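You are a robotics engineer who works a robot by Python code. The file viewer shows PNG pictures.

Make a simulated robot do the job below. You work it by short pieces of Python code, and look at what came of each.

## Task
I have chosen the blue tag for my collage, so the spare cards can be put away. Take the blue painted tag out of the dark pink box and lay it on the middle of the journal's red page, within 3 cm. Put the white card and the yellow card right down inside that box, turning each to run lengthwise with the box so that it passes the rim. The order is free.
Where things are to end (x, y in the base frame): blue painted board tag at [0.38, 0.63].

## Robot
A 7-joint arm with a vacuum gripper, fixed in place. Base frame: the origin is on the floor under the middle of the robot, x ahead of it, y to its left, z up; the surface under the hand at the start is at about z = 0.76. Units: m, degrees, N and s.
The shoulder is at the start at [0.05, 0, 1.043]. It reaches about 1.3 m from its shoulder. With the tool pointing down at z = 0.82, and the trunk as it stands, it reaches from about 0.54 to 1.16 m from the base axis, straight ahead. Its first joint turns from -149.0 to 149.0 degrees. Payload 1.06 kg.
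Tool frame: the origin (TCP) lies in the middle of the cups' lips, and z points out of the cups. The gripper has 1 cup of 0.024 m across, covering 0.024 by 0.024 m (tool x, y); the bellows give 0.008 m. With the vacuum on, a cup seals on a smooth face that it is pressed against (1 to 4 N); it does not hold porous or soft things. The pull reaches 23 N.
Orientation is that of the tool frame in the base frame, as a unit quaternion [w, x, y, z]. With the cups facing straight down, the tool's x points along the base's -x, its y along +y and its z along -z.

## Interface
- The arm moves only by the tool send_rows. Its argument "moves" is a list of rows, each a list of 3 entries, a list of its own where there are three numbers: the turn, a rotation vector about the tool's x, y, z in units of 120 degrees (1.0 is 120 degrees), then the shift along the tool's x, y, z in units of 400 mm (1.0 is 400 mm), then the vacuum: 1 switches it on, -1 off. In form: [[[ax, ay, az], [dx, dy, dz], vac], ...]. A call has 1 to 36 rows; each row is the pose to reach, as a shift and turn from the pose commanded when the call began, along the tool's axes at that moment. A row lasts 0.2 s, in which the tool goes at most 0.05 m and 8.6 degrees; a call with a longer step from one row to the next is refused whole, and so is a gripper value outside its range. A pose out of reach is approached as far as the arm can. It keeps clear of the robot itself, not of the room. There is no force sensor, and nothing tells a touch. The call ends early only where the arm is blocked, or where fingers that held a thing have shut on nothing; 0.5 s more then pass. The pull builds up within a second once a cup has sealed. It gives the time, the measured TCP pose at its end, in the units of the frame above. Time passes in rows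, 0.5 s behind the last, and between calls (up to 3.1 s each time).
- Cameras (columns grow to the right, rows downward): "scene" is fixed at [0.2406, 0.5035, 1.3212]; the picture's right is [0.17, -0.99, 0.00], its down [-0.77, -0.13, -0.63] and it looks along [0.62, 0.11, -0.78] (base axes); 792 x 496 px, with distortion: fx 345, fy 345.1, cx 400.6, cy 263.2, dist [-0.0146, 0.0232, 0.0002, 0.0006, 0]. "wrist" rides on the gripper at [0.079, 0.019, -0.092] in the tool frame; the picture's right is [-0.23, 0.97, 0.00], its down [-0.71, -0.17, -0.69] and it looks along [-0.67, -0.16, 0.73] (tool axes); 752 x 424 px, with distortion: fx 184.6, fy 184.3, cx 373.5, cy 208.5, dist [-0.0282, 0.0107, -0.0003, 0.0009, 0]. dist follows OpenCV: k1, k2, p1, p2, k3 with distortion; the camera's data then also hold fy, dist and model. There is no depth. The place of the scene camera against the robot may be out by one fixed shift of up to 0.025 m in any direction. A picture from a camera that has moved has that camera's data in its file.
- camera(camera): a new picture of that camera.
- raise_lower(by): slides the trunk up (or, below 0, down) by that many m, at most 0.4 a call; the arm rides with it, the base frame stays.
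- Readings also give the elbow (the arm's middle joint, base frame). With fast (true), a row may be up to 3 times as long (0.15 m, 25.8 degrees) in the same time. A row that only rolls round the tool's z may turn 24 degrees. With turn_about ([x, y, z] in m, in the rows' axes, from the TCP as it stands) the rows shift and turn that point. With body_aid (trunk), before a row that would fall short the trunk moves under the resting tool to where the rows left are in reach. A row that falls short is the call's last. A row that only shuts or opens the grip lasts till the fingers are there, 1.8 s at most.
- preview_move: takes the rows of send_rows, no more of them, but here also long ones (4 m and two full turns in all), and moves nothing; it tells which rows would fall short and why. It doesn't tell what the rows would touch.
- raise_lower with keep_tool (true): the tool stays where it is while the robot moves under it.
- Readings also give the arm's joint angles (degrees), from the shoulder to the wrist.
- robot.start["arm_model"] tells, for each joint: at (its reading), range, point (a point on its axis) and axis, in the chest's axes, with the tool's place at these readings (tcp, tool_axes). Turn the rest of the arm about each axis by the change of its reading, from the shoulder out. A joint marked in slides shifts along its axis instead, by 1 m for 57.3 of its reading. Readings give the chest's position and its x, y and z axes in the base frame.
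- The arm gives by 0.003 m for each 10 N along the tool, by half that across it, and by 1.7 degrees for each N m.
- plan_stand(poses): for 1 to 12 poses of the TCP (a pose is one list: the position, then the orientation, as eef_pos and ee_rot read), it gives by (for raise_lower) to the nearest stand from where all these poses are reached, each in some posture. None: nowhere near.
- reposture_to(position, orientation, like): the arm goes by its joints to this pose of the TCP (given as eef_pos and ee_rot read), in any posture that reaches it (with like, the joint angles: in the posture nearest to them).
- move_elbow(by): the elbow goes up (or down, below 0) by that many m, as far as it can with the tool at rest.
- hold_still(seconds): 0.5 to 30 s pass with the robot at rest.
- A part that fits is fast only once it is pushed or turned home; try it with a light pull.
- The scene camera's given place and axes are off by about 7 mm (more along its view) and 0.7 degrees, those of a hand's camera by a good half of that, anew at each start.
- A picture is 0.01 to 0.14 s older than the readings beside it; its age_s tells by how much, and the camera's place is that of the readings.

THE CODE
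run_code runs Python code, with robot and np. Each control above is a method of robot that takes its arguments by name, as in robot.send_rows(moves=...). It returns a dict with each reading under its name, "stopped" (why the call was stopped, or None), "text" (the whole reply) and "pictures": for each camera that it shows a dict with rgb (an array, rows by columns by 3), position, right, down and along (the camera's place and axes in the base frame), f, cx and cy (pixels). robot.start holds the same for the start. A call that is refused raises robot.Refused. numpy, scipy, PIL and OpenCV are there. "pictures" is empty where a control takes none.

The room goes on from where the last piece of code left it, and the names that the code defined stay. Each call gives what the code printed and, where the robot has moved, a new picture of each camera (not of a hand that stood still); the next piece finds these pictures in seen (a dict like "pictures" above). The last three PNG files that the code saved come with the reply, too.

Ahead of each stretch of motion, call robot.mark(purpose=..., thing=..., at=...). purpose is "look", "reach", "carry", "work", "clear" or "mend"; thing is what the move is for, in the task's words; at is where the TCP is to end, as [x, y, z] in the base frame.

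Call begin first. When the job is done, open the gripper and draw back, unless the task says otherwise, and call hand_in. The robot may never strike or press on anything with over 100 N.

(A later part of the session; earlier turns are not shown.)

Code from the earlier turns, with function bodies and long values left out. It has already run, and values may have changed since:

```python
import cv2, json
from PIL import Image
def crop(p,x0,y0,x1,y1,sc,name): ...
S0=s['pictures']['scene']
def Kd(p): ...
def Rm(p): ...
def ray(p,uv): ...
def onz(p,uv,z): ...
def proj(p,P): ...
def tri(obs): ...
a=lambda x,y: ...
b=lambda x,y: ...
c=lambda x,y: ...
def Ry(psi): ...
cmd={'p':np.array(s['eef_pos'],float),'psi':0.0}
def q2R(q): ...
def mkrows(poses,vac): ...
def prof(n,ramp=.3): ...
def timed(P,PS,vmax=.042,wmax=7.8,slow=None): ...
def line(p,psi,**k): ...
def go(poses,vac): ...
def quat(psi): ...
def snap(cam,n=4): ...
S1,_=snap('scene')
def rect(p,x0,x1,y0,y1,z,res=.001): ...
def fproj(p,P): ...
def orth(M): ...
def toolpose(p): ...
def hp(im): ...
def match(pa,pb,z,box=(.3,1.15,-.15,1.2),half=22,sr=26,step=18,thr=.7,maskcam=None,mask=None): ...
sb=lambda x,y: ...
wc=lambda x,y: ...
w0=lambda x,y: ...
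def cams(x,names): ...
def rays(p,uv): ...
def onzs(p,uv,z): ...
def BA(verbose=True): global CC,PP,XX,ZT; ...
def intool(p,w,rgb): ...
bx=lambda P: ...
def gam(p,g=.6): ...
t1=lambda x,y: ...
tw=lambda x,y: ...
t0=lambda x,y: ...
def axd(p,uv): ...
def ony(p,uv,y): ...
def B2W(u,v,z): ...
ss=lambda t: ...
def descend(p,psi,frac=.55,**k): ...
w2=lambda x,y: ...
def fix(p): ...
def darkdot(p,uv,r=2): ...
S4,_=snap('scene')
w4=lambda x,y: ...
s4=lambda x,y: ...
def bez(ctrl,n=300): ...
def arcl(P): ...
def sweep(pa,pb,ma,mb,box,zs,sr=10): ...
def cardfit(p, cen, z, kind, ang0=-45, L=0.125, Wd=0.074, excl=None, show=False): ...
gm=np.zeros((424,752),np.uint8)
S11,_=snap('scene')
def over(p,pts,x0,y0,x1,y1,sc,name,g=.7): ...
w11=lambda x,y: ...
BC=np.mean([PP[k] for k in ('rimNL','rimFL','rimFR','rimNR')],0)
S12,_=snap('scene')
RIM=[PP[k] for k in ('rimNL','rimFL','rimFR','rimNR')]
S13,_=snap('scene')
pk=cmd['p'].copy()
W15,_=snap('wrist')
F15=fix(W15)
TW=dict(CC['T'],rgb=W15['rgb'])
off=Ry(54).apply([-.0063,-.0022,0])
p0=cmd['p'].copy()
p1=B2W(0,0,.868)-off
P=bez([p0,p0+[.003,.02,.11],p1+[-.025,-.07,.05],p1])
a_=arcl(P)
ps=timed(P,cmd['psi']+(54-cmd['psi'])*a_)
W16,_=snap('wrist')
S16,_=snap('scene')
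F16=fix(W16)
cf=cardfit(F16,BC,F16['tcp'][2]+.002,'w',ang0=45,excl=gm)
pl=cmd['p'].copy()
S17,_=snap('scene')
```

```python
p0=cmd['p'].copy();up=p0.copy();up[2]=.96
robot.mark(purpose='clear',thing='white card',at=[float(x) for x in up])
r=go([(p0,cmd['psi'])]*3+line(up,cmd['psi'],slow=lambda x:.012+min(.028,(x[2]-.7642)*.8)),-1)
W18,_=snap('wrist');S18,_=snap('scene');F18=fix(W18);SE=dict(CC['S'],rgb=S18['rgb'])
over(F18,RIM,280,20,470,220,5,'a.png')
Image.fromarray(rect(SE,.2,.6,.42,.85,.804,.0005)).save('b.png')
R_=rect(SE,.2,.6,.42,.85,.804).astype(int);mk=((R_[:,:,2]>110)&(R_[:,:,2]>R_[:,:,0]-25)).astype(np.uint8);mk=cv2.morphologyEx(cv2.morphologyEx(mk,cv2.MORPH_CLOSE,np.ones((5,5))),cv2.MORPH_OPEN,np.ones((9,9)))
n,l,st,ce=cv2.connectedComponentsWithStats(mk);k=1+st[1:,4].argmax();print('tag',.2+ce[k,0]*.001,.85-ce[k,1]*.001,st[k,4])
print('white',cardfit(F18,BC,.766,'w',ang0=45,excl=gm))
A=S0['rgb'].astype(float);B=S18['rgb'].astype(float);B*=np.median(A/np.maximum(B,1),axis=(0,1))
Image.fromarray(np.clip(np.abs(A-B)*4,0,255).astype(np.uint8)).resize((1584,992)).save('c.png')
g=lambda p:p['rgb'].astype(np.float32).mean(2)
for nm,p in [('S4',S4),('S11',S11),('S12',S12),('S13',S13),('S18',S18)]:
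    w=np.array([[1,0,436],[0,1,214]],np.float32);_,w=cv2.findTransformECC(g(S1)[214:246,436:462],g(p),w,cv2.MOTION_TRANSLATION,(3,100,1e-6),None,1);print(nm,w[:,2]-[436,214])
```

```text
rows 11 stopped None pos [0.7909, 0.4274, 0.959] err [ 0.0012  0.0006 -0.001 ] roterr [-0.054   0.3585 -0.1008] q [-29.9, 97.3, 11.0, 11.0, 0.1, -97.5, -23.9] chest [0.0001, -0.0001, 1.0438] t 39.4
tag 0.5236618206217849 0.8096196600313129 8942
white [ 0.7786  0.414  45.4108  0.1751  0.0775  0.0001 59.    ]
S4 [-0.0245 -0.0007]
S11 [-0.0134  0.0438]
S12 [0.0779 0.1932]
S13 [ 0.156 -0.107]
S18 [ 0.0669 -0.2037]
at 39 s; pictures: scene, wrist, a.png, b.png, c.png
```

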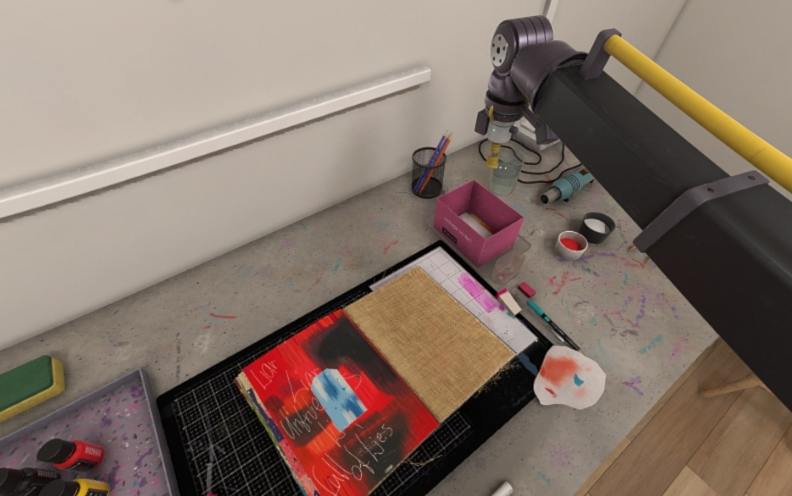

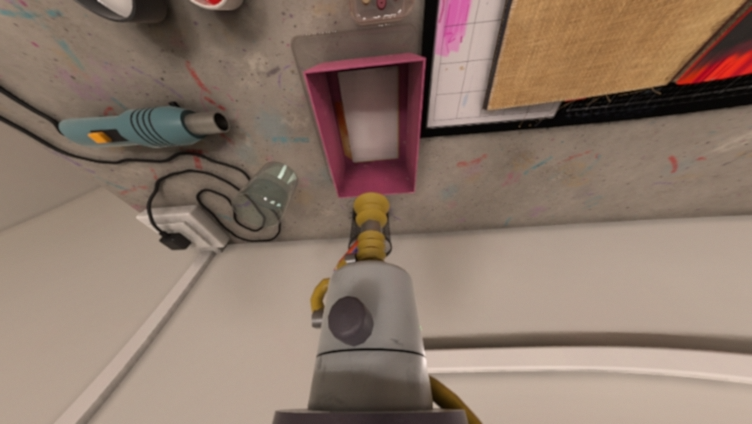

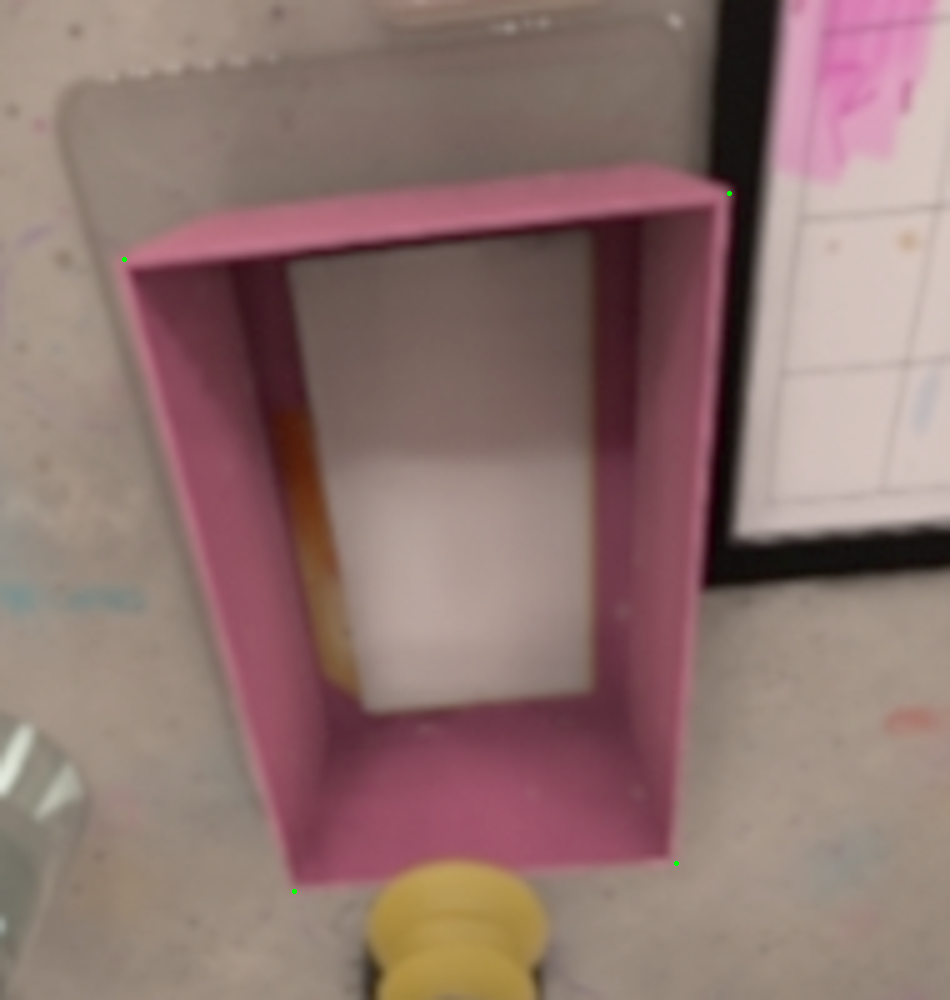

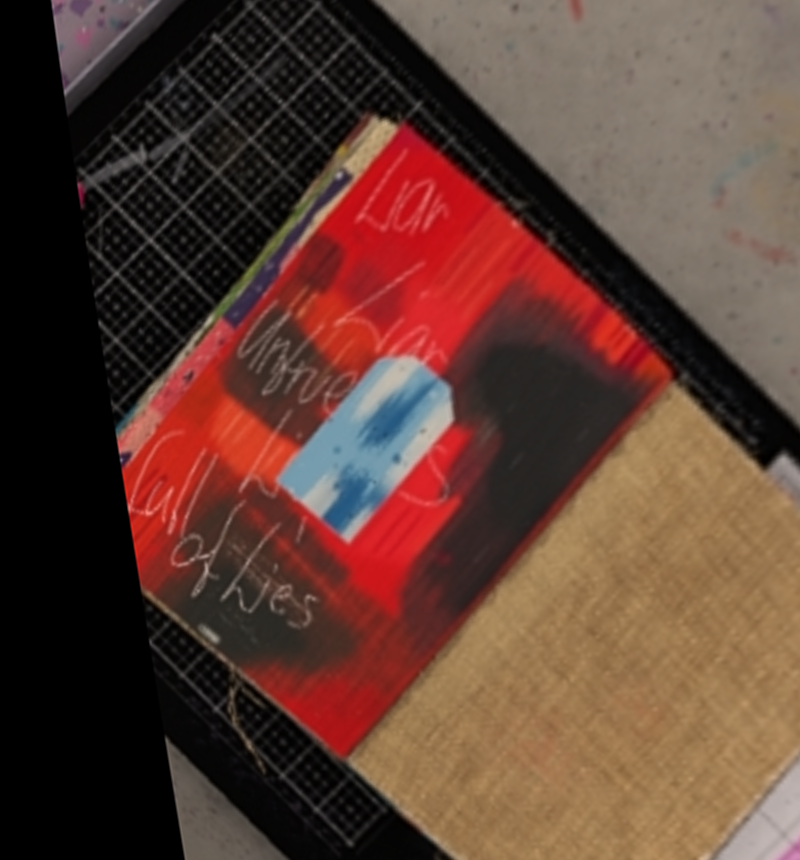

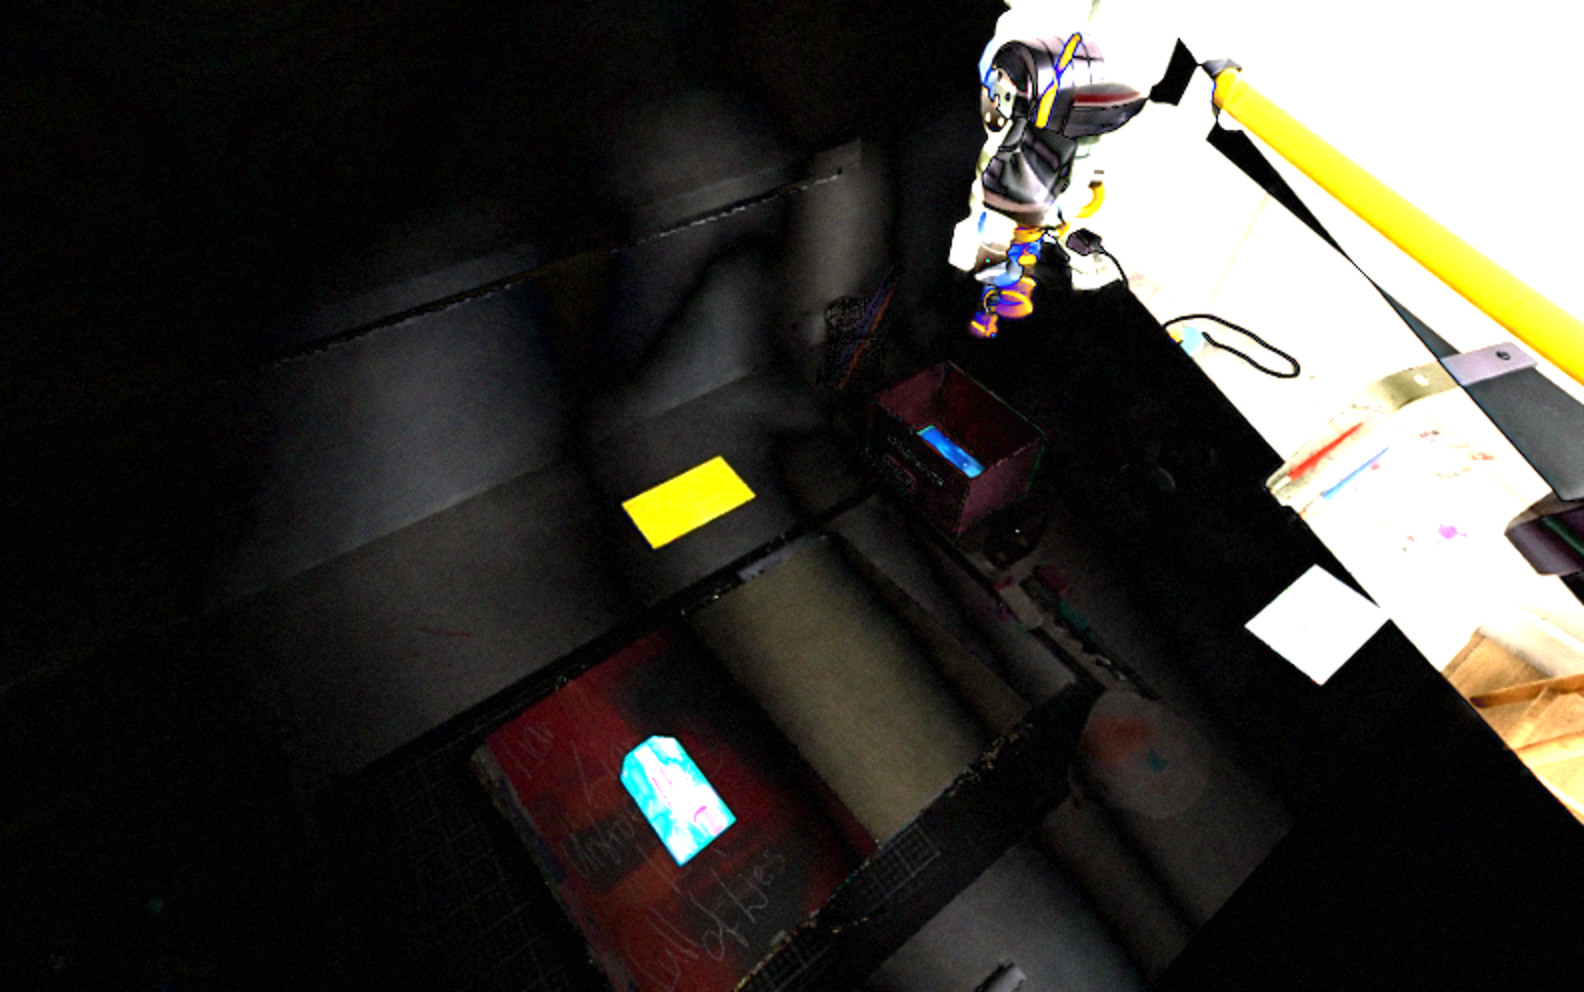

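```python
k=l[220,184];print('tag',.2+ce[k,0]*.001,.85-ce[k,1]*.001,st[k,4])
for u in [(289,262),(590,229),(590,690),(366,712)]:print(bx(onz(F18,(280+u[0]/5-.5,20+u[1]/5-.5),.766)))
```

```text
tag 0.38444621513944227 0.6289985059760956 4016
[-0.0636 -0.0382  0.766 ]
[-0.0638  0.0383  0.766 ]
[0.063  0.0388 0.766 ]
[ 0.0646 -0.0387  0.766 ]
at 39 s; pictures: none, as the robot has not moved
```

Request:
hand_in()

```text
Handed in.
```

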